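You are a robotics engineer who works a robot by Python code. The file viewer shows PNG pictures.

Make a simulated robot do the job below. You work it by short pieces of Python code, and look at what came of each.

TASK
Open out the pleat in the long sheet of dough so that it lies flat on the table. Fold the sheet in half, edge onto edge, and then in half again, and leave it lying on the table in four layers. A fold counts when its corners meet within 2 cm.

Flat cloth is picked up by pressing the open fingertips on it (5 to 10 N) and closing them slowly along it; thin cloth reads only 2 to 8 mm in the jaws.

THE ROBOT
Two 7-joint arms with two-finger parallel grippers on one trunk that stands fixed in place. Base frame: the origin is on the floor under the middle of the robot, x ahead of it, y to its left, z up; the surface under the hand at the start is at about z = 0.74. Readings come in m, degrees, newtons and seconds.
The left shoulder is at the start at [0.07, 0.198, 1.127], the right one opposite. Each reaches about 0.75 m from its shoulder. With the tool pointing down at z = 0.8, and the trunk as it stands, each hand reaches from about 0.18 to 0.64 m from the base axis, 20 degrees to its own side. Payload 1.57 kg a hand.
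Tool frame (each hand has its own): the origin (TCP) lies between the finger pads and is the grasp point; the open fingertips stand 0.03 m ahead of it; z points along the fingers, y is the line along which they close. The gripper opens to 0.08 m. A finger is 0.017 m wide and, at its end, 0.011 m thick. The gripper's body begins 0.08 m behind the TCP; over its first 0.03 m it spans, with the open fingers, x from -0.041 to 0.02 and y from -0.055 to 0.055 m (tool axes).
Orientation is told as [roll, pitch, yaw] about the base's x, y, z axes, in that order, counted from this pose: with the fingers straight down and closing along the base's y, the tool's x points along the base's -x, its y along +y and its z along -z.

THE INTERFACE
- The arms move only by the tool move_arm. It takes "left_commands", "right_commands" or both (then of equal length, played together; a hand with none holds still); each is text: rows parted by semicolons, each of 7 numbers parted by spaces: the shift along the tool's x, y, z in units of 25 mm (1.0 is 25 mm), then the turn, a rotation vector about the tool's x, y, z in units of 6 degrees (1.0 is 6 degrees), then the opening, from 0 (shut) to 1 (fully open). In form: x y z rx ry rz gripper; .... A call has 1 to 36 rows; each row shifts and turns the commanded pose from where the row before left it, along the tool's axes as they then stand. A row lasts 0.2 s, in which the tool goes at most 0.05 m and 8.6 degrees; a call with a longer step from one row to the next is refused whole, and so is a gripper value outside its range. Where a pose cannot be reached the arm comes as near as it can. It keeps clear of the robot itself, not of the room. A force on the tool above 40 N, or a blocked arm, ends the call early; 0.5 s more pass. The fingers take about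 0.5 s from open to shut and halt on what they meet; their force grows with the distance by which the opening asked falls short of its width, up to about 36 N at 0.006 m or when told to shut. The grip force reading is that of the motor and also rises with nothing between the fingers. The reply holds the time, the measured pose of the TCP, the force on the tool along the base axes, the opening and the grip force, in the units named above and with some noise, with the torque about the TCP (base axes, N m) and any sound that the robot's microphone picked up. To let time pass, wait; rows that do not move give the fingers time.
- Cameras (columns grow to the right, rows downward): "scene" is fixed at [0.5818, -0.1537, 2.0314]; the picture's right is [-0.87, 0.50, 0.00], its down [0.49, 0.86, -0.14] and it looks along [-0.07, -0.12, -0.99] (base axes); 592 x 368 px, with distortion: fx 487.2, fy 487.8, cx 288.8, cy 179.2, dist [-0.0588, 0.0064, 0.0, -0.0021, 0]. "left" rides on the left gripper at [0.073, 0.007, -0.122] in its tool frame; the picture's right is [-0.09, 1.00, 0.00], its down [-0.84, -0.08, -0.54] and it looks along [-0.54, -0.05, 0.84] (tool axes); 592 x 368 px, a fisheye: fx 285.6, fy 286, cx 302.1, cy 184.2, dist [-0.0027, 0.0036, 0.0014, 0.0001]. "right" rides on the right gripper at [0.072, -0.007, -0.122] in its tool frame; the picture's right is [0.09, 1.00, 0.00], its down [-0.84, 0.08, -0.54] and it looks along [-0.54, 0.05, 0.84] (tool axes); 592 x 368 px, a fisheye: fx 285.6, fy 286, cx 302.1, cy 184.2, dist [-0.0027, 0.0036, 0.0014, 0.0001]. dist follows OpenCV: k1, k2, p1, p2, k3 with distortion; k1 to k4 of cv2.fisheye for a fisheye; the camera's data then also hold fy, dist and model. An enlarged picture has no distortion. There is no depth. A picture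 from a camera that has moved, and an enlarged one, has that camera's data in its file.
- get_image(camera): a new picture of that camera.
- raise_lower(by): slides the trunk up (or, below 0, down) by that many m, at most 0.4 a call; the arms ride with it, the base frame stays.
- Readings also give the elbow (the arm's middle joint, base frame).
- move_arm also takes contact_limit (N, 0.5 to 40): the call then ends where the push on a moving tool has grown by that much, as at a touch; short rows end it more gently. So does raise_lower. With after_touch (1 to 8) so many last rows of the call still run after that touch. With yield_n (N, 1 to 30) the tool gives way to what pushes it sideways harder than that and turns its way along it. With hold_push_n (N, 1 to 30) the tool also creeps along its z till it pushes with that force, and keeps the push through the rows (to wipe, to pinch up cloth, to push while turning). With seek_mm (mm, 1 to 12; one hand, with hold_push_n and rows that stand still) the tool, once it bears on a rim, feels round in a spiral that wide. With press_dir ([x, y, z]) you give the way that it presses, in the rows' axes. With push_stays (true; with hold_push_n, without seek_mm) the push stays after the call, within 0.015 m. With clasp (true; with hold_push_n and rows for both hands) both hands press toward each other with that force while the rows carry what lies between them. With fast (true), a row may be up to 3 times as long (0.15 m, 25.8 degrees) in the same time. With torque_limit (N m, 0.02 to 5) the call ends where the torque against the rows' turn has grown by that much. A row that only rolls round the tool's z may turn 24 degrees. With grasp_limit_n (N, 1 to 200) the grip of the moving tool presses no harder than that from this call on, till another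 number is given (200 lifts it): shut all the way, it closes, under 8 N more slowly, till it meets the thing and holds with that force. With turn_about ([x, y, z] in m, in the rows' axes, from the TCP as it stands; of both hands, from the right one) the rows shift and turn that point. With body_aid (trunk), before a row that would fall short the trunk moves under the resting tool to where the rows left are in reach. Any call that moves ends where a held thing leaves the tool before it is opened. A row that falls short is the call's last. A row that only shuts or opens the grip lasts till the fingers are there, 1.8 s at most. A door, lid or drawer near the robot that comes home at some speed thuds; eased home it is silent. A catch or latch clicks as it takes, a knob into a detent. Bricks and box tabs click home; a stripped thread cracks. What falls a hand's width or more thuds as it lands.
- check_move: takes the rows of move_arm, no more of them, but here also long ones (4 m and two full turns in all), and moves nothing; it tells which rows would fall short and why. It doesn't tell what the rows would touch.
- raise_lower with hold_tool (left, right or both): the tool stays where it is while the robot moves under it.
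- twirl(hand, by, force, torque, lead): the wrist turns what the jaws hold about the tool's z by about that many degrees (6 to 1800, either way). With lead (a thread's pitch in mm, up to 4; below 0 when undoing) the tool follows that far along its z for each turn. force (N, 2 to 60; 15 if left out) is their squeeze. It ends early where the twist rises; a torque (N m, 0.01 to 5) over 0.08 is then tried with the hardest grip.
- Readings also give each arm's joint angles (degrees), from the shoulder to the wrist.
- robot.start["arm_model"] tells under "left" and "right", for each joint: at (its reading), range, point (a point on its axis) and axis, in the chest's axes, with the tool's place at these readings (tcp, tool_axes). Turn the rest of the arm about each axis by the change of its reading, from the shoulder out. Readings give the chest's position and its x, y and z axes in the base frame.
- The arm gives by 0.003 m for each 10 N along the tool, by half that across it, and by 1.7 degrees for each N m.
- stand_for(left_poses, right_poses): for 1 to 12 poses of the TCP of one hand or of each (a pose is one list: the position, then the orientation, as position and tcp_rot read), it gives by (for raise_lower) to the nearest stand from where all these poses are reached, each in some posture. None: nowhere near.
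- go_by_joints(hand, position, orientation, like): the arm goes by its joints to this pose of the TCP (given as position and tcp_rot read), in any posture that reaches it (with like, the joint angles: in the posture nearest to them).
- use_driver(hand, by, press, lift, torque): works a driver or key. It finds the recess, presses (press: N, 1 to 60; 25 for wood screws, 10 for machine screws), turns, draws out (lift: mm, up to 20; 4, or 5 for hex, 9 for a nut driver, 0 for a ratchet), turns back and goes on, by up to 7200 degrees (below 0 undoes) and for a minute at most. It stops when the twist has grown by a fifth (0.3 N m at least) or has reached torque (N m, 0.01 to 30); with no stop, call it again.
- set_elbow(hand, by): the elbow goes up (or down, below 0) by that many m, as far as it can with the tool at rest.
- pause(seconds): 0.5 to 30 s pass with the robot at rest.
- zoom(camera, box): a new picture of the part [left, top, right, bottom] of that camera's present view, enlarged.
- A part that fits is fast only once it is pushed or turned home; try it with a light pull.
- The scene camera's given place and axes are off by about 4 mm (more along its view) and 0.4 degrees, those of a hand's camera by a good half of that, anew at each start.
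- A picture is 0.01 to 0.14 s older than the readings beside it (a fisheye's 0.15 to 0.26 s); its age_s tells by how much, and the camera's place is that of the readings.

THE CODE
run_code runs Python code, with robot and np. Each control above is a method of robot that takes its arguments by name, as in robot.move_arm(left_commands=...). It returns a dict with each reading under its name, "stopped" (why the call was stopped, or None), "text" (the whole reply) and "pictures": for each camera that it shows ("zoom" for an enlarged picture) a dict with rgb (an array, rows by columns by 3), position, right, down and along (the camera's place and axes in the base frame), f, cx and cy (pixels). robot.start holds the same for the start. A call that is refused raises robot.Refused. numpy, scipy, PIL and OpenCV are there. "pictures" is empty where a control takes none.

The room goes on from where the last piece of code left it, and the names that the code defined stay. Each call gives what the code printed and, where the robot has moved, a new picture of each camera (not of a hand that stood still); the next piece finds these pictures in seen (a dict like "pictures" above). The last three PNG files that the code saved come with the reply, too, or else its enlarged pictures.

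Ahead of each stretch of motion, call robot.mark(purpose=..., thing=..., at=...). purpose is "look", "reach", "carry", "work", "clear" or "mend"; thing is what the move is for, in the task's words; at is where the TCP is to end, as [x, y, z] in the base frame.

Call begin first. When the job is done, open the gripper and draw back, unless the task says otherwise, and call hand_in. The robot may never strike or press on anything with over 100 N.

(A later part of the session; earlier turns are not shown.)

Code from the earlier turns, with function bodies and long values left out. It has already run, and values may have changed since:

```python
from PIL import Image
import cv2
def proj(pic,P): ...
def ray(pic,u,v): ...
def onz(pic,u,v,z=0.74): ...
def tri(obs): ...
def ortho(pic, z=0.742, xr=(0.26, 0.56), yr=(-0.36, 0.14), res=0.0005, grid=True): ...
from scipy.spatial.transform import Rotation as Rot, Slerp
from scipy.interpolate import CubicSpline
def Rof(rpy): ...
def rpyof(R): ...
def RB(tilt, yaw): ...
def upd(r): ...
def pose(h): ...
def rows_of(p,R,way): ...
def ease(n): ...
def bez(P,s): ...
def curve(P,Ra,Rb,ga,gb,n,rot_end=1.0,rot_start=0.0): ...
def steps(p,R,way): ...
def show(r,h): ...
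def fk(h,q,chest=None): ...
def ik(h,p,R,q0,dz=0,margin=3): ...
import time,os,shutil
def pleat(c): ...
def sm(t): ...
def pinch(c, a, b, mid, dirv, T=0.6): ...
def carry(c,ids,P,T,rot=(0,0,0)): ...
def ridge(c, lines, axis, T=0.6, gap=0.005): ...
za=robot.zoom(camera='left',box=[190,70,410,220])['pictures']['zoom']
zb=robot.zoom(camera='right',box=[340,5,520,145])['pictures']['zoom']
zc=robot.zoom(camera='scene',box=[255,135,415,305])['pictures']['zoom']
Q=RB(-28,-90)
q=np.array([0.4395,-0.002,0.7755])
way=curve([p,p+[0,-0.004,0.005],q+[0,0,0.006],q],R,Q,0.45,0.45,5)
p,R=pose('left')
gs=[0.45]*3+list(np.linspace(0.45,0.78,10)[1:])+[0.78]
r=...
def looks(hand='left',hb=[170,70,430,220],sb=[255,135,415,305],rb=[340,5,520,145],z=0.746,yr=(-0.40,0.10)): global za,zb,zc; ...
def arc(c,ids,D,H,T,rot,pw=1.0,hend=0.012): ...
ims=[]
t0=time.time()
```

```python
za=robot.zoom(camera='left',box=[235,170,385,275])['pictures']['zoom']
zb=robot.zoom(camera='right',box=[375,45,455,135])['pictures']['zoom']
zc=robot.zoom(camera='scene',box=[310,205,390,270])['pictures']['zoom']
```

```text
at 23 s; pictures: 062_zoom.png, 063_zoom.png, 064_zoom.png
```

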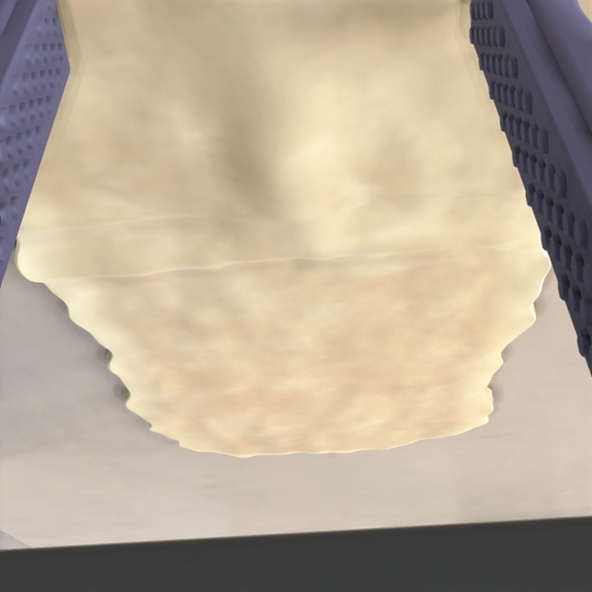

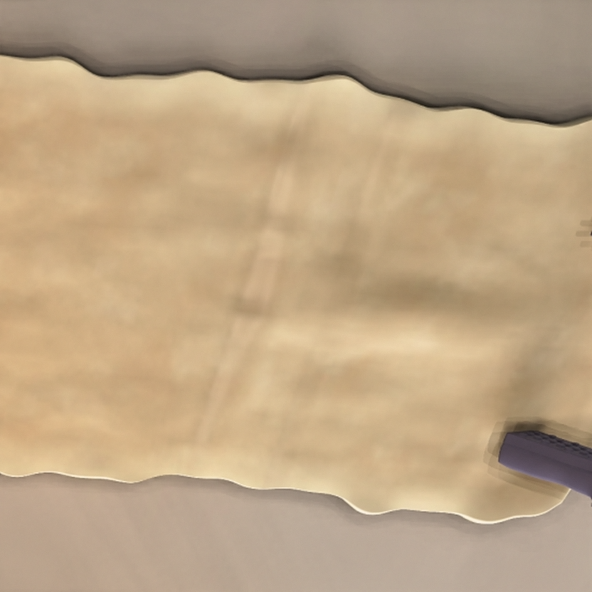

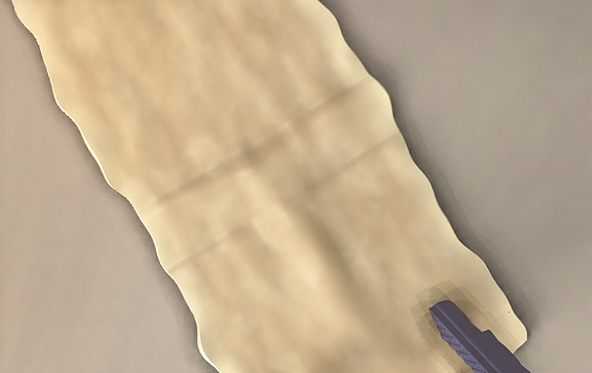

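```python
def RA(phi,tilt=0,yaw=0,psi=0):
    # closing along y; phi>0: fingers point to +x; tilt>0: fingers point to +y; psi turns the whole about z
    return (Rot.from_euler('z',psi,degrees=True)*Rot.from_euler('x',tilt,degrees=True)*Rot.from_euler('y',-phi,degrees=True)).as_matrix()@Rof([0,0,yaw])
print(RA(30)[:,2],RA(0,20)[:,2])
def segd(a,b,c,d):
    t=np.linspace(0,1,15)[:,None]; A=a+(b-a)*t;B=c+(d-c)*t
    return np.linalg.norm(A[:,None]-B[None],axis=2).min()
for dz in (0,-0.08):
  ql=np.array([80,10,-90,100,70,-50,60.]);qr=np.array([85,10,-110,70,100,-80,60.])
  for (y,z,t,dx) in ((-0.158,0.746,0,0),(-0.12,0.935,0,0),(-0.03,0.85,0,0),(0.07,0.75,0,0),(0.07,0.75,-15,0),(0.07,0.75,-15,-0.03),(-0.01,0.83,15,0),(-0.09,0.76,25,0),(-0.09,0.76,35,0)):
    QL=RA(30,t);QR=RA(0,t)
    pL=np.array([0.392+dx,y,z])-0.03*QL[:,2];pR=np.array([0.49+dx,y,z])-0.03*QR[:,2]
    ql,e1,a1,PL=ik('left',pL,QL,ql,dz);qr,e2,a2,PR=ik('right',pR,QR,qr,dz)
    print(dz,(y,z,t,dx),'L',ql.round(),round(e1,3),'R',qr.round(),round(e2,3),'fore',round(segd(PL[3],PL[5],PR[3],PR[5]),3),'ww',round(np.linalg.norm(PL[5]-PR[5]),3))
```

```text
[ 0.5        0.        -0.8660254] [ 0.          0.34202014 -0.93969262]
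0 (-0.158, 0.746, 0, 0) L [  66.  -10. -113.   90.   37.  -84.  114.] 0.0 R [  88.   38. -114.   95.   86.  -65.   58.] 0.0 fore 0.171 ww 0.22
0 (-0.12, 0.935, 0, 0) L [  82.   -1.  -88.  114.   55. -107.  109.] 0.0 R [104.  38. -98. 100. 101. -89.  61.] 0.0 fore 0.157 ww 0.22
0 (-0.03, 0.85, 0, 0) L [  74.   21. -101.  130.   40.  -98.  109.] 0.0 R [  95.   21. -102.   92.   94.  -79.   70.] 0.0 fore 0.182 ww 0.22
0 (0.07, 0.75, 0, 0) L [  66.   43. -116.  131.   16.  -79.  107.] 0.0 R [  81.   -5. -107.   63.   89.  -72.   69.] 0.0 fore 0.185 ww 0.22
0 (0.07, 0.75, -15, 0) L [  62.   57. -116.  133.    7.  -59.  110.] 0.0 R [ 72. -20. -99.  41.  74. -87.  64.] 0.006 fore 0.167 ww 0.213
0 (0.07, 0.75, -15, -0.03) L [  60.   58. -118.  137.    1.  -62.  112.] 0.0 R [ 72. -16. -99.  52.  74. -90.  72.] 0.0 fore 0.182 ww 0.22
0 (-0.01, 0.83, 15, 0) L [  69.   13. -102.  122.   40. -110.  103.] 0.0 R [ 69.  28. -76.  95.  79. -82.  64.] 0.0 fore 0.169 ww 0.22
0 (-0.09, 0.76, 25, 0) L [  57.  -14. -107.   82.   35. -108.   95.] 0.0 R [ 58.  44. -73.  95.  84. -67.  44.] 0.0 fore 0.142 ww 0.22
0 (-0.09, 0.76, 35, 0) L [  55.  -20. -108.   72.   33. -112.   89.] 0.004 R [ 53.  46. -68.  92.  94. -63.  34.] 0.0 fore 0.138 ww 0.222
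-0.08 (-0.158, 0.746, 0, 0) L [  80.   -9. -107.  100.   50.  -90.  116.] 0.0 R [  96.   42. -109.  102.   92.  -75.   58.] 0.0 fore 0.16 ww 0.22
-0.08 (-0.12, 0.935, 0, 0) L [  94.   -2.  -79.  112.   70. -109.  108.] 0.0 R [111.  35. -92.  94. 108. -99.  60.] 0.0 fore 0.149 ww 0.22
-0.08 (-0.03, 0.85, 0, 0) L [  84.   21.  -90.  134.   57. -103.  109.] 0.0 R [102.  22. -96.  91. 101. -88.  69.] 0.0 fore 0.176 ww 0.22
-0.08 (0.07, 0.75, 0, 0) L [ 43.  44. -82. 141.  19. -99.  87.] 0.0 R [  90.   -0. -102.   71.   95.  -79.   71.] 0.0 fore 0.186 ww 0.22
-0.08 (0.07, 0.75, -15, 0) L [-11.  10. -36. 141.  -5. -94.  40.] 0.0 R [  88.  -20. -106.   46.   94.  -91.   66.] 0.0 fore 0.168 ww 0.22
-0.08 (0.07, 0.75, -15, -0.03) L [-28. -20. -34. 141. -27. -90.  11.] 0.005 R [  91.  -13. -106.   64.   94.  -91.   76.] 0.0 fore 0.183 ww 0.216
-0.08 (-0.01, 0.83, 15, 0) L [   3.  -20.  -58.  112.  -48. -112.   27.] 0.011 R [ 94.  30. -91.  97. 100. -77.  66.] 0.0 fore 0.197 ww 0.238
-0.08 (-0.09, 0.76, 25, 0) L [  17.  -20.  -70.   85.  -32. -112.   50.] 0.013 R [ 84.  49. -93. 101. 101. -64.  49.] 0.0 fore 0.179 ww 0.235
-0.08 (-0.09, 0.76, 35, 0) L [  17.  -20.  -73.   80.  -36. -112.   47.] 0.022 R [ 79.  53. -89.  99. 109. -60.  38.] 0.0 fore 0.191 ww 0.248
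at 23 s; pictures: none, as the robot has not moved
```

```python
PH=16
for dz in (0,):
  ql=np.array([80,10,-90,100,70,-50,60.]);qr=np.array([85,10,-110,70,100,-80,-120.])
  for (y,z,t,dx) in ((-0.158,0.746,0,0),(-0.12,0.935,0,0),(-0.03,0.85,0,0),(0.07,0.75,0,0),(0.07,0.75,-15,-0.02),(0.07,0.75,-20,-0.03),(-0.01,0.83,15,-0.02),(-0.09,0.76,25,-0.02),(-0.09,0.76,35,-0.02)):
    QL=RA(PH,t);QR=RA(0,t,180)
    pL=np.array([0.392+dx,y,z])-0.03*QL[:,2];pR=np.array([0.49+dx,y,z])-0.03*QR[:,2]
    ql,e1,a1,PL=ik('left',pL,QL,ql,dz);qr,e2,a2,PR=ik('right',pR,QR,qr,dz)
    print(dz,(y,z,t,dx),'L',ql.round(),round(e1,3),'R',qr.round(),round(e2,3),'fore',round(segd(PL[3],PL[5],PR[3],PR[5]),3),'ww',round(np.linalg.norm(PL[5]-PR[5]),3))
def pair(c,t=0,psi=0,sep=0.098,ph=PH):
    e=Rot.from_euler('z',psi,degrees=True).apply([1,0,0]);c=np.array(c,float)
    QL=RA(ph,t,0,psi);QR=RA(0,t,180,psi)
    return (c-e*sep/2-0.03*QL[:,2],QL),(c+e*sep/2-0.03*QR[:,2],QR)
def chk(seq):
    pl,Rl=pose('left');pr,Rr_=pose('right')
    wl=[(pl+[0,0,0.03],Rl,0.5)];wr=[(pr+[0,0,-0.1],RA(0,0,90),0.5)]
    for a in seq:
        (p1,Q1),(p2,Q2)=pair(*a);wl.append((p1,Q1,0.5));wr.append((p2,Q2,0.5))
    return robot.check_move(left_commands=rows_of(pl,Rl,wl),right_commands=rows_of(pr,Rr_,wr))['text']
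print(chk([([0.441,-0.158,0.78],),([0.441,-0.158,0.746],),([0.441,-0.12,0.935],),([0.43,-0.03,0.85],),([0.42,0.07,0.75],-15),([0.42,-0.01,0.83],15),([0.42,-0.09,0.76],25),([0.42,-0.09,0.76],35)]))
```

```text
0 (-0.158, 0.746, 0, 0) L [  72.  -10. -108.   86.   57.  -78.  105.] 0.0 R [  88.   38. -114.   95.   86.  -65. -122.] 0.0 fore 0.122 ww 0.165
0 (-0.12, 0.935, 0, 0) L [ 89.   1. -85. 106.  75. -99. 103.] 0.0 R [ 104.   38.  -98.  100.  101.  -89. -119.] 0.0 fore 0.117 ww 0.165
0 (-0.03, 0.85, 0, 0) L [ 81.  22. -96. 124.  62. -91. 103.] 0.0 R [  94.   21. -102.   92.   94.  -80. -110.] 0.0 fore 0.134 ww 0.165
0 (0.07, 0.75, 0, 0) L [  72.   43. -110.  128.   42.  -76.   97.] 0.0 R [  81.   -4. -107.   63.   89.  -72. -111.] 0.0 fore 0.135 ww 0.165
0 (0.07, 0.75, -15, -0.02) L [  67.   58. -110.  135.   34.  -58.   95.] 0.0 R [  75.  -20. -106.   46.   82.  -87. -111.] 0.0 fore 0.131 ww 0.165
0 (0.07, 0.75, -20, -0.03) L [  64.   63. -111.  137.   31.  -51.   95.] 0.0 R [  70.  -20.  -99.   47.   70.  -94. -110.] 0.004 fore 0.133 ww 0.159
0 (-0.01, 0.83, 15, -0.02) L [  78.   13.  -99.  119.   63. -104.  105.] 0.0 R [  64.   30.  -72.  102.   75.  -85. -113.] 0.0 fore 0.128 ww 0.165
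0 (-0.09, 0.76, 25, -0.02) L [  65.  -16. -105.   79.   56. -106.   97.] 0.0 R [  52.   46.  -69.  101.   81.  -69. -133.] 0.0 fore 0.101 ww 0.165
0 (-0.09, 0.76, 35, -0.02) L [  60.  -20. -104.   72.   51. -112.   91.] 0.011 R [  48.   49.  -64.   98.   90.  -63. -143.] 0.0 fore 0.108 ww 0.17
left hand would fall short: row 9 (row 9: the arm would meet the robot's body; short by 0.004 m and 7.0 degrees; no clear posture reaches the last pose from here; it does with the tool turned by [-14.0, 2.0, -3.0] degrees about the base axes; with body_aid the robot looks for a place from which the rows are in reach)
at 23 s; pictures: scene
```

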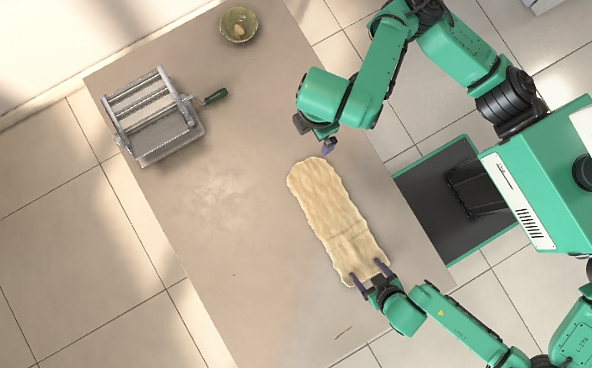

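```python
def side(c,txt='',y0=-0.06,sc=1400,size=(500,300)):
    im=np.full((size[1],size[0],3),110,np.uint8)
    for j,col in ((c.nw//2,(255,255,0)),(1,(255,255,255))):
        X=c.x[c.I[:,j]];P=np.c_[size[0]/2-(X[:,1]-y0)*sc,size[1]-10-X[:,2]*sc]
        cv2.polylines(im,[(P*16).astype(np.int32)],False,col,1,cv2.LINE_AA,4)
    cv2.putText(im,txt,(3,12),0,.4,(255,255,255),1);return im
def track(c,ids,pts,T,rot=0):
    X0=c.x[ids].copy();o=X0.mean(0);low=X0[:,2].min();o[2]=low
    pts=np.array([[o[1],o[2]]]+list(pts));d=np.r_[0,np.cumsum(np.linalg.norm(np.diff(pts,axis=0),axis=1))];cs=CubicSpline(d/d[-1],pts,bc_type='natural')
    def f(t):
        s=sm(t);y,z=cs(s)
        return ids,np.array([o[0],y,z])+(X0-o)@Rot.from_rotvec([rot*s,0,0],degrees=True).as_matrix().T
    c.run(T,f)
ims=[];t0=time.time();keep={}
for Lb,ksh,mu,mus in ((0.009,60,0.4,0.5),(0.012,100,0.3,0.8)):
    c=Cloth(nw=13,h=0.0105,nl=35,Lb=Lb,ksh=ksh,mu=mu,mus=mus);c.flat(0.376,0.018);I=c.I
    ids=ridge(c,I[15:20][:,[1,2,10,11]],0)
    row=[]
    track(c,ids,[(-0.155,0.09),(-0.125,0.18)],2.0);row.append(side(c,'top'))
    track(c,ids,[(-0.03,0.115),(0.07,0.008)],2.0,rot=-15);row.append(side(c,'laid P %.3f M %.3f'%(c.x[I[0,6],1],c.x[I[-1,6],1])))
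    keep[Lb]=(copy.deepcopy(c),ids)
    ye=c.x[I[0,6],1]
    track(c,ids,[(0.035,0.06),(-0.02,0.075),(ye+0.015,0.018)],2.0,rot=40);row.append(side(c,'f2 P %.3f M %.3f'%(c.x[I[0,6],1],c.x[I[-1,6],1])))
    c.run(0.5);row.append(side(c,'rel P %.3f M %.3f C %.3f'%(c.x[I[0,6],1],c.x[I[-1,6],1],c.x[I[17,6],1])))
    ims+= [np.hstack(row[:2]),np.hstack(row[2:])[120:]]
    print(time.time()-t0,c.x[[I[0,6],I[-1,6],I[17,6]]].round(3),ye)
Image.fromarray(np.vstack(ims)).save('sim2.png')
```

```text
12.286166667938232 [[ 0.439 -0.085  0.002]
 [ 0.439 -0.095  0.002]
 [ 0.439 -0.092  0.016]] -0.08556754368332556
23.623401165008545 [[ 0.439 -0.084  0.002]
 [ 0.439 -0.093  0.003]
 [ 0.439 -0.091  0.017]] -0.08416794011114237
at 23 s; pictures: sim2.png
```

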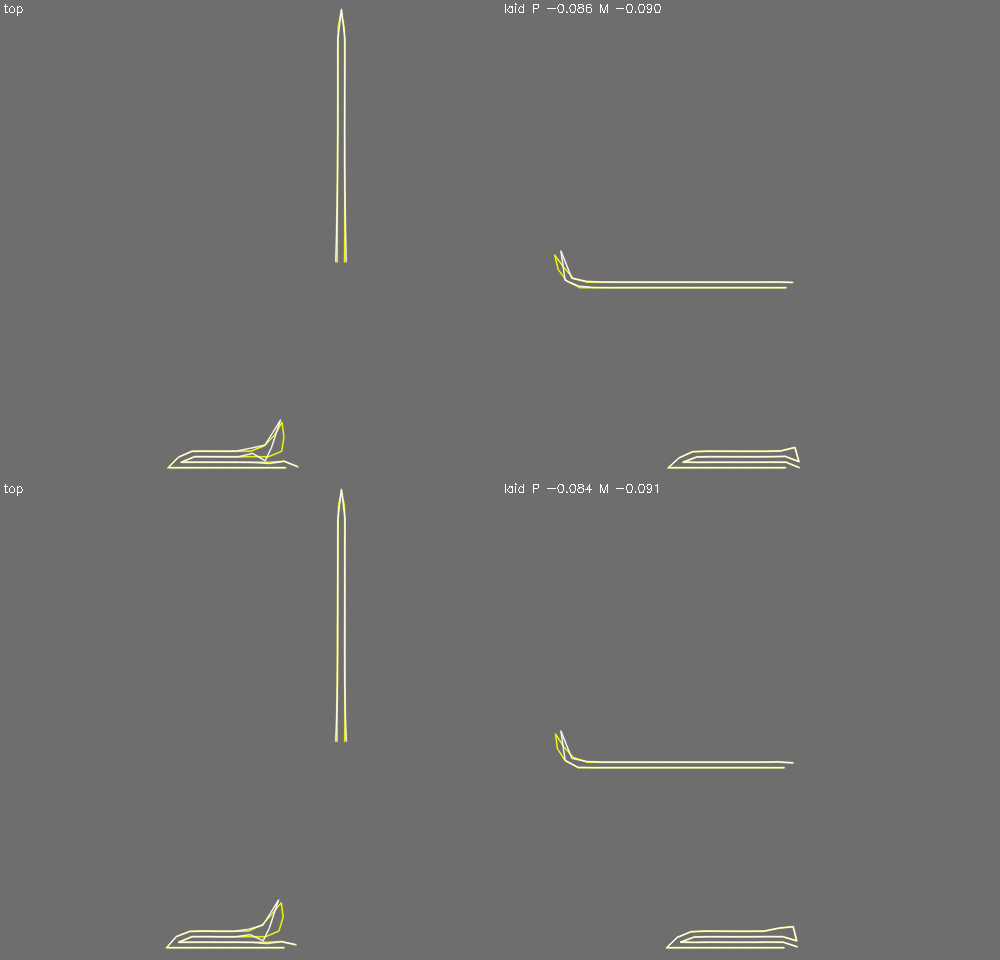

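```python
def trap(n,a=0.2):
    t=(np.arange(n)+0.5)/n; v=np.minimum(1,np.minimum(t,1-t)/a+0.15); s=np.cumsum(v); return s/s[-1]
def both(wl,wr,**k):
    pl,Rl=pose('left');pr,Rq=pose('right')
    print('steps',steps(pl,Rl,wl),steps(pr,Rq,wr))
    a=dict(left_commands=rows_of(pl,Rl,wl),right_commands=rows_of(pr,Rq,wr))
    t=robot.check_move(**a)['text']
    if not t.startswith('every row is in reach'):
        print(t); raise SystemError('not in reach')
    r=upd(robot.move_arm(**a,**k));show(r,'left');show(r,'right');return r
G=0.48
(pL,QL),(pR,QR)=pair([0.440,-0.160,0.772])
pl,Rl=pose('left');pr,Rq=pose('right');n=26
wr=[];wl=[]
sl=Slerp([0,0.5,1],Rot.from_matrix([Rq,RA(0,0,90),QR]))
for s,u in zip(ease(n),trap(n,0.15)):
    wr.append((bez([pr,pr+[0.04,0.05,-0.12],pR+[0,-0.01,0.1],pR],s),sl(min(u,1)).as_matrix(),1+(G-1)*u))
sl=Slerp([0,1],Rot.from_matrix([Rl,QL]))
for i,s in enumerate(ease(n)):
    u=float(np.clip((s-0.05)/0.85,0,1))
    wl.append((bez([pl,pl+[0,0.0,0.10],pL+[-0.01,0.03,0.06],pL],s),sl(u).as_matrix(),0.78+(G-0.78)*u))
robot.mark(purpose='reach',thing='middle of the sheet of dough',at=list(pair([0.440,-0.160,0.746])[1][0]))
r=both(wl,wr)
print(pL,pR)
```

```text
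steps (np.float64(0.0124), np.float64(5.6)) (np.float64(0.0207), np.float64(7.8))
None t 29.5 {'position': [0.3824, -0.1618, 0.7983], 'tcp_rot': [0.3, -15.5, -0.3], 'ft_force': [0.7, -0.3, -0.8], 'moment': [-0.02, -0.05, 0.0], 'width': 0.0392, 'gripper_force': 0.0, 'joint angles': [64.9, -8.9, -98.3, 87.1, 49.9, -87.8, 99.5], 'elbow': [0.2876, 0.1318, 1.0227]}
None t 29.5 {'position': [0.4897, -0.1593, 0.8032], 'tcp_rot': [-0.3, 0.0, -179.7], 'ft_force': [0.3, 0.2, 0.4], 'moment': [0.01, 0.01, 0.03], 'width': 0.0379, 'gripper_force': 0.1, 'joint angles': [87.8, 41.2, -108.7, 98.9, 85.1, -70.1, -121.5], 'elbow': [0.2751, -0.3448, 1.1117]}
[ 0.38273088 -0.16        0.80083785] [ 0.489 -0.16   0.802]
at 30 s; pictures: scene, right, left
```

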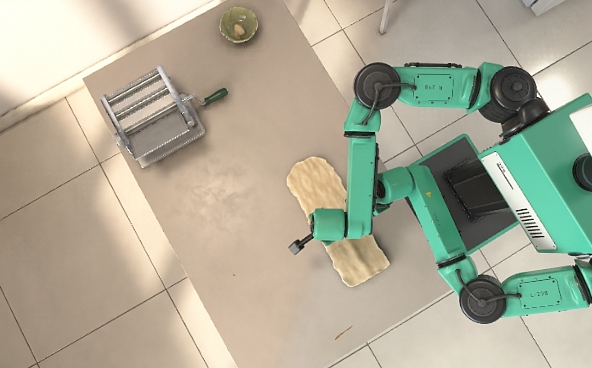

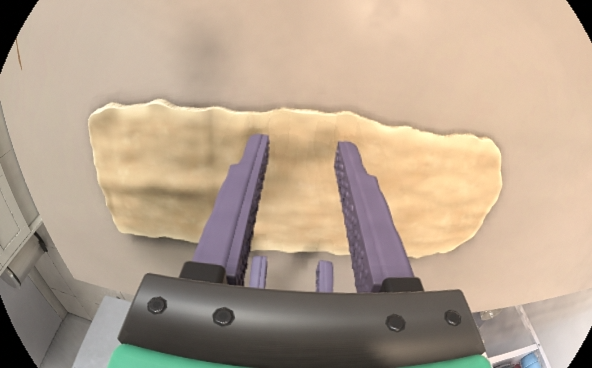

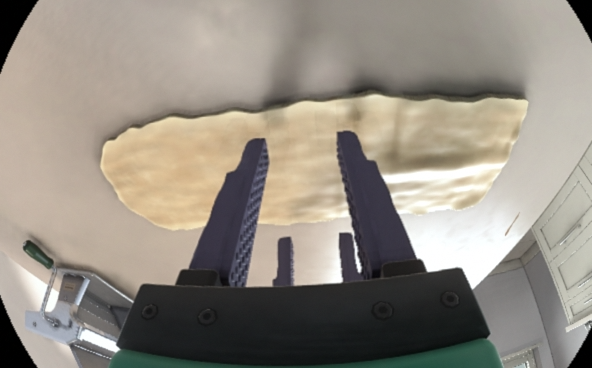

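```python
flat_pics=dict(seen)
zc=robot.zoom(camera='scene',box=[255,135,415,305])['pictures']['zoom']
A=[ortho(p,z=0.7465,xr=(0.35,0.53),yr=(-0.40,0.10)) for p in (seen['left'],seen['right'],zc)]
Image.fromarray(np.vstack(A)).save('o.png')
za=robot.zoom(camera='left',box=[350,80,540,220])['pictures']['zoom']
zb=robot.zoom(camera='right',box=[80,90,240,250])['pictures']['zoom']
Image.fromarray(za['rgb']).save('a.png');Image.fromarray(zb['rgb']).save('b.png')
```

```text
at 30 s; pictures: o.png, a.png, b.png
```

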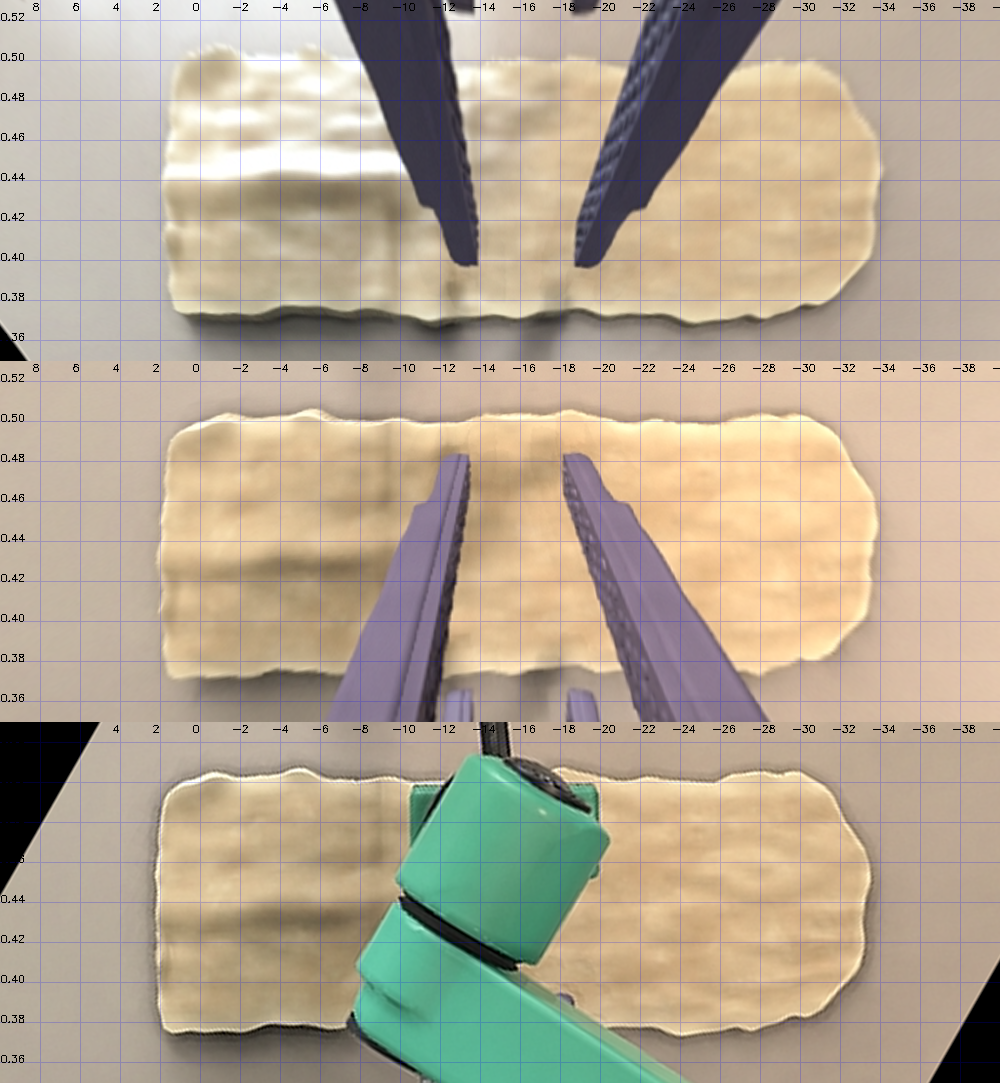

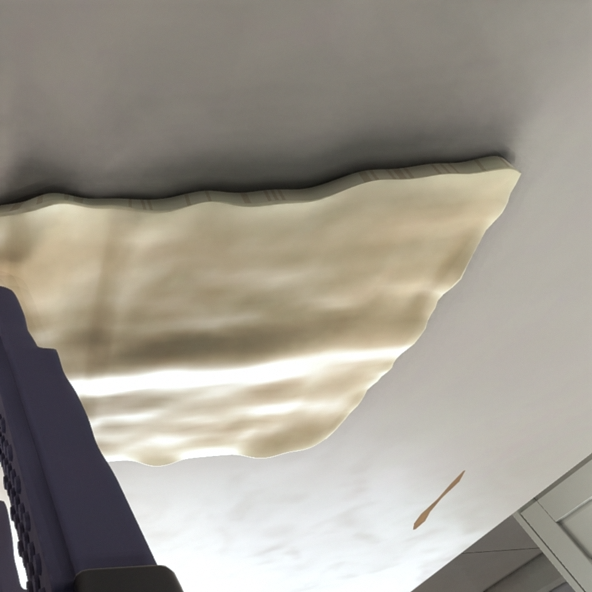

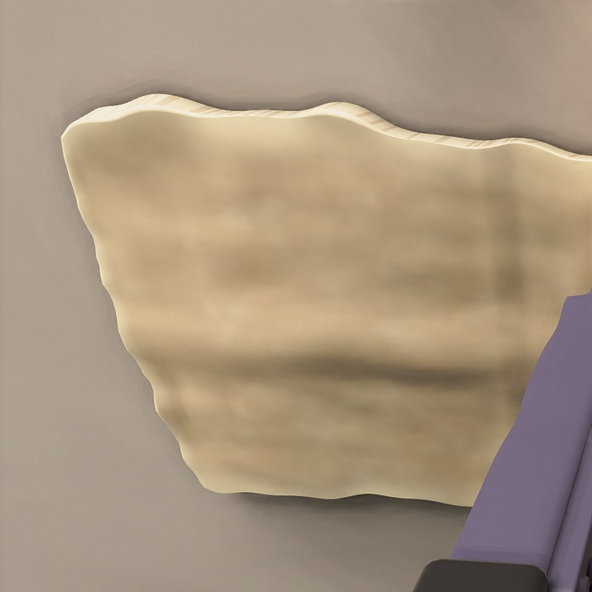

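```python
(pL,QL),(pR,QR)=pair([0.4385,-0.160,0.7465],sep=0.097)
pl,Rl=pose('left');pr,Rq=pose('right')
robot.mark(purpose='reach',thing='middle of the sheet of dough',at=list(pR))
r=both(curve([pl,pL+[0,0,0.01],pL],Rl,QL,G,G,6,0.6),curve([pr,pR+[0,0,0.01],pR],Rq,QR,G,G,6,0.6),contact_limit=4)
```

```text
steps (np.float64(0.0053), np.float64(0.2)) (np.float64(0.0063), np.float64(0.2))
None t 31.5 {'position': [0.381, -0.1593, 0.7749], 'tcp_rot': [-0.1, -16.2, 0.2], 'ft_force': [1.0, -0.5, 0.8], 'moment': [0.01, 0.02, 0.01], 'width': 0.0362, 'gripper_force': 1.2, 'joint angles': [62.5, -8.9, -100.9, 85.1, 47.0, -84.8, 100.6], 'elbow': [0.2819, 0.1319, 1.0116]}
None t 31.5 {'position': [0.4851, -0.1603, 0.7751], 'tcp_rot': [0.2, -0.1, 179.7], 'ft_force': [0.0, 0.7, -0.4], 'moment': [0.02, 0.0, 0.01], 'width': 0.0379, 'gripper_force': 0.0, 'joint angles': [84.6, 40.1, -110.1, 97.1, 82.2, -67.4, -120.5], 'elbow': [0.2751, -0.3416, 1.0996]}
at 32 s; pictures: scene, right, left
```

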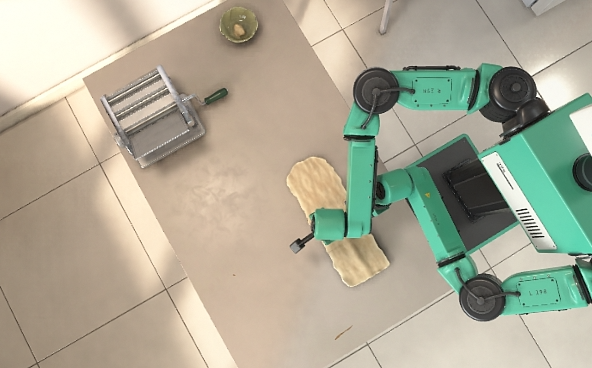

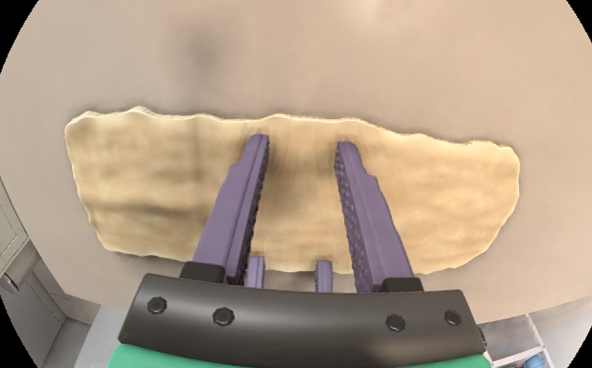

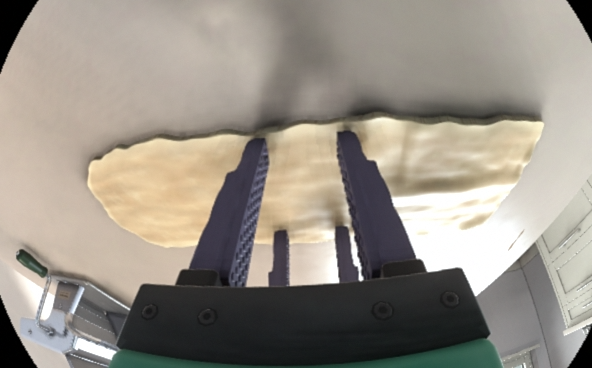

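```python
def still(gs): return '; '.join('0 0 0 0 0 0 %.3f'%g for g in gs)
gs=[0.47]*4+list(np.linspace(0.47,0,13)[1:])+[0,0]
r=upd(robot.move_arm(left_commands=still([G]*4+gs[4:]),right_commands=still([G]*4+gs[4:]),hold_push_n=7,grasp_limit_n=18)); show(r,'left');show(r,'right')
za=robot.zoom(camera='left',box=[220,80,390,250])['pictures']['zoom']
zb=robot.zoom(camera='right',box=[220,80,390,250])['pictures']['zoom']
```

```text
None t 37.5 {'position': [0.382, -0.1601, 0.7732], 'tcp_rot': [0.2, -16.2, -0.1], 'ft_force': [0.1, -0.6, 5.1], 'mean force': [-0.05, 0.23, 6.86], 'moment': [-0.02, 0.01, 0.0], 'width': 0.0051, 'gripper_force': 17.1, 'joint angles': [62.3, -9.2, -100.7, 84.1, 47.0, -84.6, 99.6], 'elbow': [0.2821, 0.1321, 1.0133]}
None t 37.5 {'position': [0.4864, -0.1598, 0.7726], 'tcp_rot': [0.4, 0.3, 179.8], 'ft_force': [-0.2, -0.6, 7.3], 'mean force': [-0.19, -0.23, 6.57], 'moment': [-0.01, 0.03, -0.01], 'width': 0.0053, 'gripper_force': 16.3, 'joint angles': [84.0, 39.7, -109.9, 96.4, 81.7, -67.3, -120.4], 'elbow': [0.2755, -0.3385, 1.0977]}
at 37 s; pictures: scene, right, left, 077_zoom.png, 078_zoom.png
```

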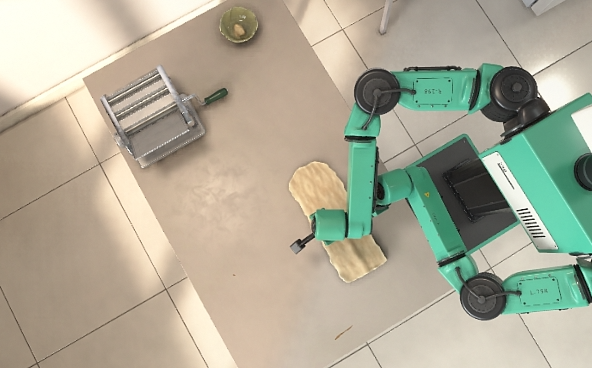

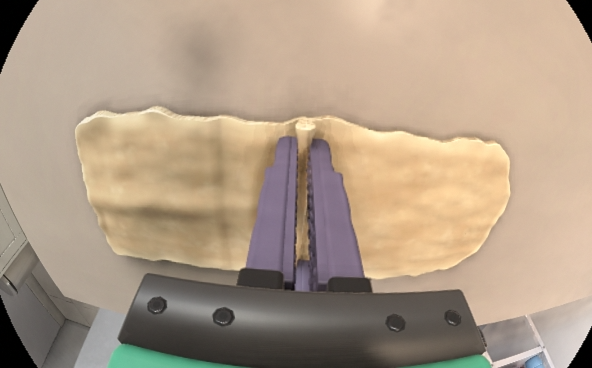

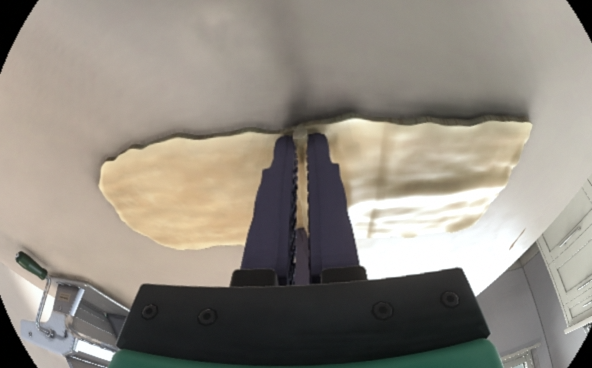

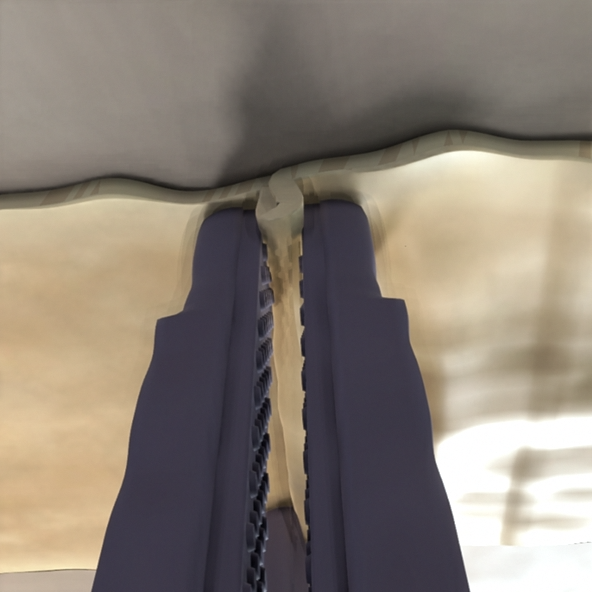

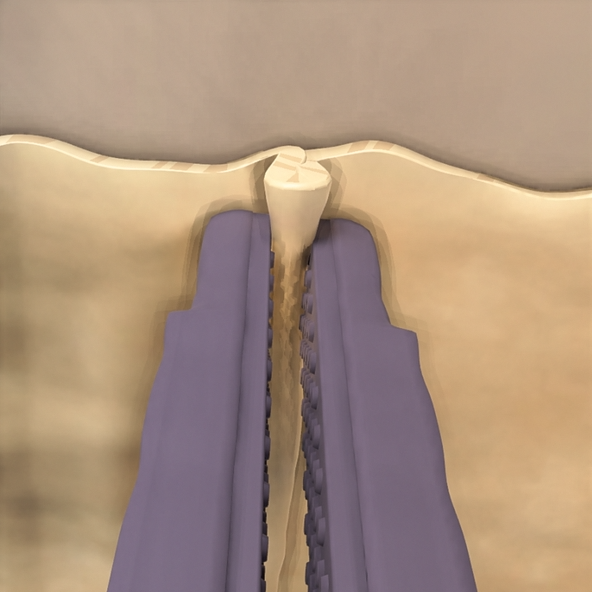

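```python
A=[ortho(p,z=0.7455,xr=(0.35,0.53),yr=(-0.40,0.10)) for p in (seen['left'],seen['right'])]
Image.fromarray(np.vstack(A)).save('o.png')
SEP=0.096
def chk(seq):
    pl,Rl=pose('left');pr,Rq=pose('right');wl=[];wr=[]
    for a in seq:
        (p1,Q1),(p2,Q2)=pair(*a,sep=SEP);wl.append((p1,Q1,0));wr.append((p2,Q2,0))
    return robot.check_move(left_commands=rows_of(pl,Rl,wl),right_commands=rows_of(pr,Rq,wr))['text']
for psi,E in ((0,(0.43,-0.085)),(-15,(0.41,-0.07)),(-25,(0.40,-0.07)),(-25,(0.41,-0.10)),(-15,(0.42,-0.09))):
    d=Rot.from_euler('z',psi,degrees=True).apply([0,1,0]);E=np.array([*E,0.])
    P=lambda s,z:E+d*s+[0,0,z]
    print(psi,E,chk([([0.438,-0.155,0.83],0,0),(P(-0.035,0.925),0,psi),(P(0.06,0.86),-5,psi),(P(0.16,0.75),-15,psi),(P(0.16,0.75),-25,psi),(P(0.08,0.82),10,psi),(P(0.01,0.76),25,psi),(P(0.01,0.76),35,psi),(P(0.01,0.76),45,psi)])[:330])
```

```text
0 [ 0.43  -0.085  0.   ] left hand would fall short: row 9 (row 9: joint 2 at its end (1 is at the shoulder); short by 0.006 m and 12.0 degrees; no clear posture reaches the last pose from here; it does with the tool turned by [-14.0, 3.0, -3.0] degrees about the base axes; with body_aid the robot looks for a place from which the rows are in reach)
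righ
-15 [ 0.41 -0.07  0.  ] right hand would fall short: row 4, 5, 6 (row 4: joint 2 at its end (1 is at the shoulder); short by 0.029 m and 2.0 degrees; another posture of the arm reaches the last pose; with body_aid the robot looks for a place from which the rows are in reach)
-25 [ 0.4  -0.07  0.  ] right hand would fall short: row 4, 5, 6 (row 4: the arm would meet the robot's body; short by 0.032 m and 2.0 degrees; the last pose is in reach with the trunk moved by -0.05 m; with body_aid the robot looks for a place from which the rows are in reach)
-25 [ 0.41 -0.1   0.  ] right hand would fall short: row 4, 5, 6 (row 4: the arm is stretched; short by 0.025 m and 2.0 degrees; another posture of the arm reaches the last pose; with body_aid the robot looks for a place from which the rows are in reach)
-15 [ 0.42 -0.09  0.  ] left hand would fall short: row 9 (row 9: the arm would meet the robot's body; short by 0.002 m and 4.0 degrees; the last pose is in reach with the trunk moved by -0.1 m; with body_aid the robot looks for a place from which the rows are in reach)
right hand would fall short: row 4, 5, 6 (row 4: joint 2 at its end (1 is at the sh
at 37 s; pictures: scene, o.png
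```

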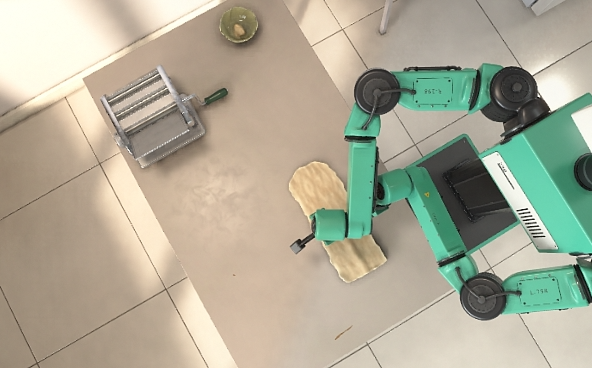

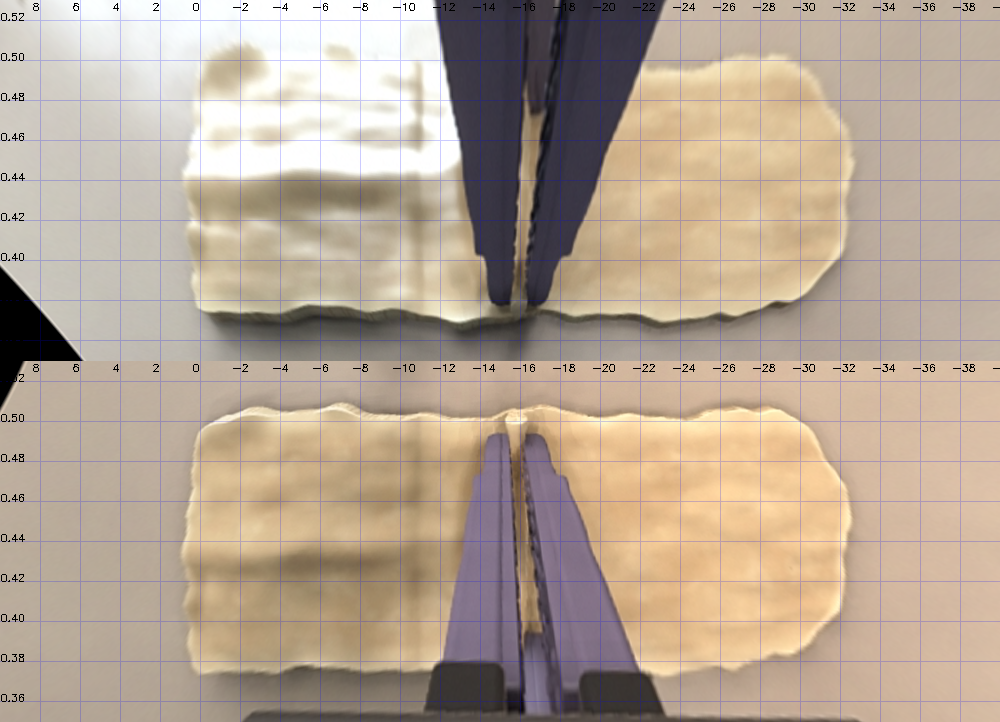

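```python
for psi,E,t1 in ((0,(0.43,-0.09),-10),(0,(0.425,-0.095),-15),(0,(0.42,-0.095),-15),(-8,(0.415,-0.095),-15),(-8,(0.41,-0.10),-20)):
    d=Rot.from_euler('z',psi,degrees=True).apply([0,1,0]);E=np.array([*E,0.])
    P=lambda s,z:E+d*s+[0,0,z]
    print(psi,E,t1,chk([([0.438,-0.155,0.83],0,0),(P(-0.035,0.925),0,psi),(P(0.06,0.86),-5,psi),(P(0.16,0.75),t1,psi),(P(0.08,0.82),10,psi),(P(0.01,0.76),25,psi),(P(0.01,0.76),30,psi),(P(0.01,0.76),35,psi)])[:700]);print()
```

```text
0 [ 0.43 -0.09  0.  ] -10 left hand would fall short: row 8 (row 8: the arm would meet the robot's body; short by 0.002 m and 3.0 degrees; no clear posture reaches the last pose from here; it does with the tool turned by [-14.0, 2.0, -3.0] degrees about the base axes; with body_aid the robot looks for a place from which the rows are in reach)

0 [ 0.425 -0.095  0.   ] -15 left hand would fall short: row 8 (row 8: the arm would meet the robot's body; short by 0.003 m and 4.0 degrees; no clear posture reaches the last pose from here; it does with the tool turned by [-14.0, 2.0, -3.0] degrees about the base axes; with body_aid the robot looks for a place from which the rows are in reach)

0 [ 0.42  -0.095  0.   ] -15 left hand would fall short: row 8 (row 8: the arm would meet the robot's body; short by 0.003 m and 4.0 degrees; the last pose is in reach with the trunk moved by -0.2 m; with body_aid the robot looks for a place from which the rows are in reach)

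-8 [ 0.415 -0.095  0.   ] -15 right hand would fall short: row 4 (row 4: the arm would meet the robot's body; short by 0.004 m and 0.0 degrees; another posture of the arm reaches the last pose; with body_aid the robot looks for a place from which the rows are in reach)

-8 [ 0.41 -0.1   0.  ] -20 right hand would fall short: row 4 (row 4: the arm would meet the robot's body; short by 0.013 m and 1.0 degrees; another posture of the arm reaches the last pose; with body_aid the robot looks for a place from which the rows are in reach)
at 37 s; pictures: scene
```

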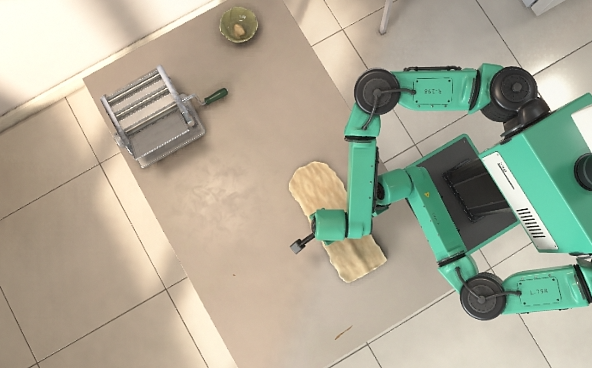

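```python
def tips():
    o=[]
    for h in ('left','right'):
        p,R=pose(h);o.append(p+0.03*R[:,2])
    return o
def pairpath(cs,ts,gs,psis=None,sep=None):
    wl=[];wr=[]
    pl,Rl=pose('left');pr,Rq=pose('right');n=len(cs)
    for i,(c_,t,g) in enumerate(zip(cs,ts,gs)):
        (p1,Q1),(p2,Q2)=pair(c_,t,0 if psis is None else psis[i],sep=SEP if sep is None else sep)
        wl.append((p1,Q1,g));wr.append((p2,Q2,g))
    return wl,wr
a,b=tips();c0=(a+b)/2;print(a,b)
top=np.array([0.432,-0.135,0.921]);n=16
cs=[bez([c0,c0+[0,0,0.08],top+[0,-0.018,-0.04],top],s) for s in ease(n)]
robot.mark(purpose='work',thing='first fold of the sheet of dough',at=list(pair(top,sep=SEP)[1][0]))
r=both(*pairpath(cs,[0]*n,[0]*n))
za=robot.zoom(camera='left',box=[220,20,390,190])['pictures']['zoom']
zb=robot.zoom(camera='right',box=[220,20,390,190])['pictures']['zoom']
```

```text
[ 0.39036985 -0.16000989  0.74439136] [ 0.48655634 -0.16000998  0.74260114]
steps (np.float64(0.0161), np.float64(0.3)) (np.float64(0.0161), np.float64(0.5))
None t 41.1 {'position': [0.3779, -0.1349, 0.9479], 'tcp_rot': [-0.1, -15.8, 0.0], 'ft_force': [0.0, 0.7, -1.3], 'moment': [-0.03, -0.01, -0.02], 'width': 0.005, 'gripper_force': 16.6, 'joint angles': [84.4, -2.0, -85.1, 105.1, 70.2, -100.4, 104.3], 'elbow': [0.3166, 0.1609, 1.107]}
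None t 41.1 {'position': [0.48, -0.1356, 0.9483], 'tcp_rot': [0.0, -0.2, 179.8], 'ft_force': [0.6, -0.3, -0.2], 'moment': [0.0, -0.02, -0.02], 'width': 0.0052, 'gripper_force': 16.5, 'joint angles': [102.2, 42.3, -98.2, 105.2, 98.7, -88.0, -117.8], 'elbow': [0.2691, -0.3477, 1.1669]}
at 42 s; pictures: scene, right, left, 094_zoom.png, 095_zoom.png
```

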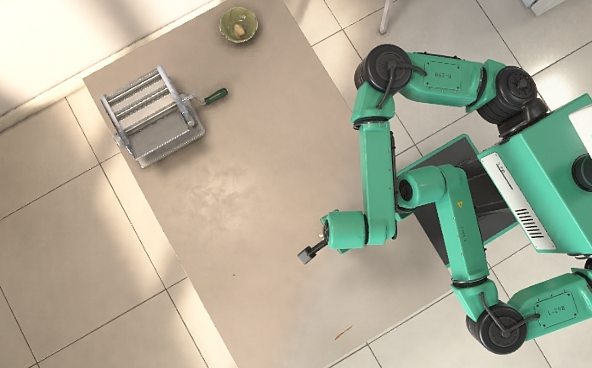

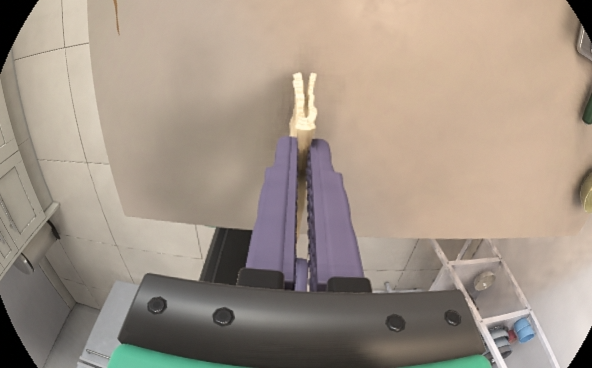

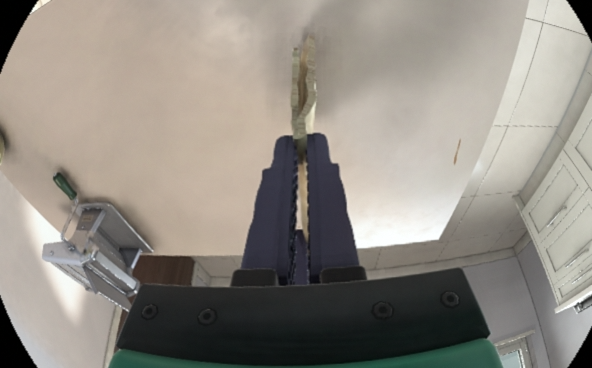

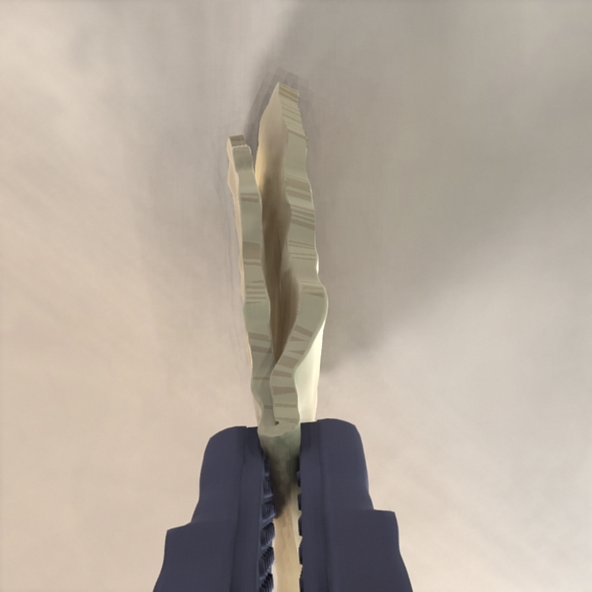

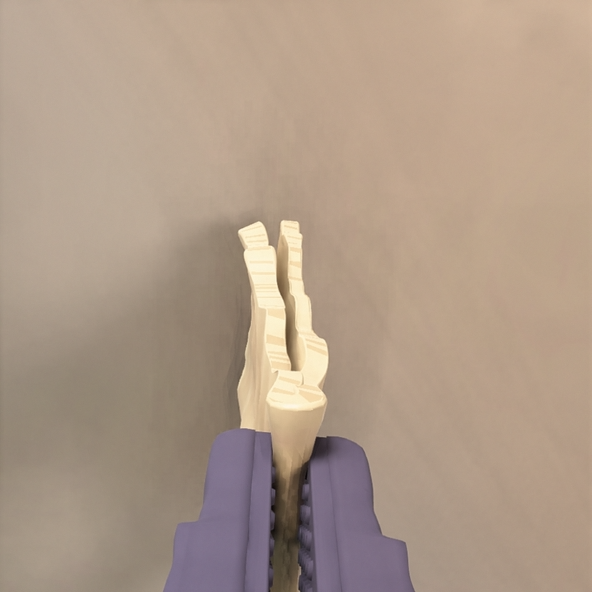

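```python
a,b=tips();c0=(a+b)/2;print(a,b)
def spline(pts,n,e=ease):
    pts=np.array(pts,float);d=np.r_[0,np.cumsum(np.linalg.norm(np.diff(pts,axis=0),axis=1))]
    cs=CubicSpline(d/d[-1],pts,bc_type='natural');return [cs(s) for s in e(n)]
n=9
cs=spline([c0,[0.431,-0.108,0.909],[0.43,-0.07,0.886],[0.43,-0.045,0.866]],n)
robot.mark(purpose='work',thing='first fold of the sheet of dough',at=list(pair([0.43,0.068,0.753],-10,sep=SEP)[1][0]))
r=both(*pairpath(cs,np.linspace(0,-5,n),[0]*n))
za=robot.zoom(camera='left',box=[170,20,390,200])['pictures']['zoom']
zb=robot.zoom(camera='right',box=[240,40,440,220])['pictures']['zoom']
```

```text
[ 0.38606839 -0.13495236  0.9190335 ] [ 0.47989528 -0.13559963  0.91830018]
steps (np.float64(0.0164), np.float64(0.6)) (np.float64(0.0164), np.float64(0.6))
None t 46.0 {'position': [0.3732, -0.0409, 0.895], 'tcp_rot': [-5.3, -16.1, 1.5], 'ft_force': [0.9, 0.1, -0.6], 'moment': [0.0, -0.02, 0.01], 'width': 0.0049, 'gripper_force': 16.0, 'joint angles': [77.7, 23.8, -91.8, 128.5, 59.9, -90.9, 105.0], 'elbow': [0.3045, 0.2746, 1.0772]}
None t 46.0 {'position': [0.4778, -0.043, 0.8951], 'tcp_rot': [4.9, 0.0, -179.8], 'ft_force': [0.5, -0.4, -1.8], 'moment': [0.04, 0.0, 0.01], 'width': 0.0051, 'gripper_force': 16.5, 'joint angles': [95.9, 22.6, -100.9, 96.5, 92.7, -85.5, -106.9], 'elbow': [0.3105, -0.269, 1.1471]}
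at 46 s; pictures: scene, right, left, 099_zoom.png, 100_zoom.png
```

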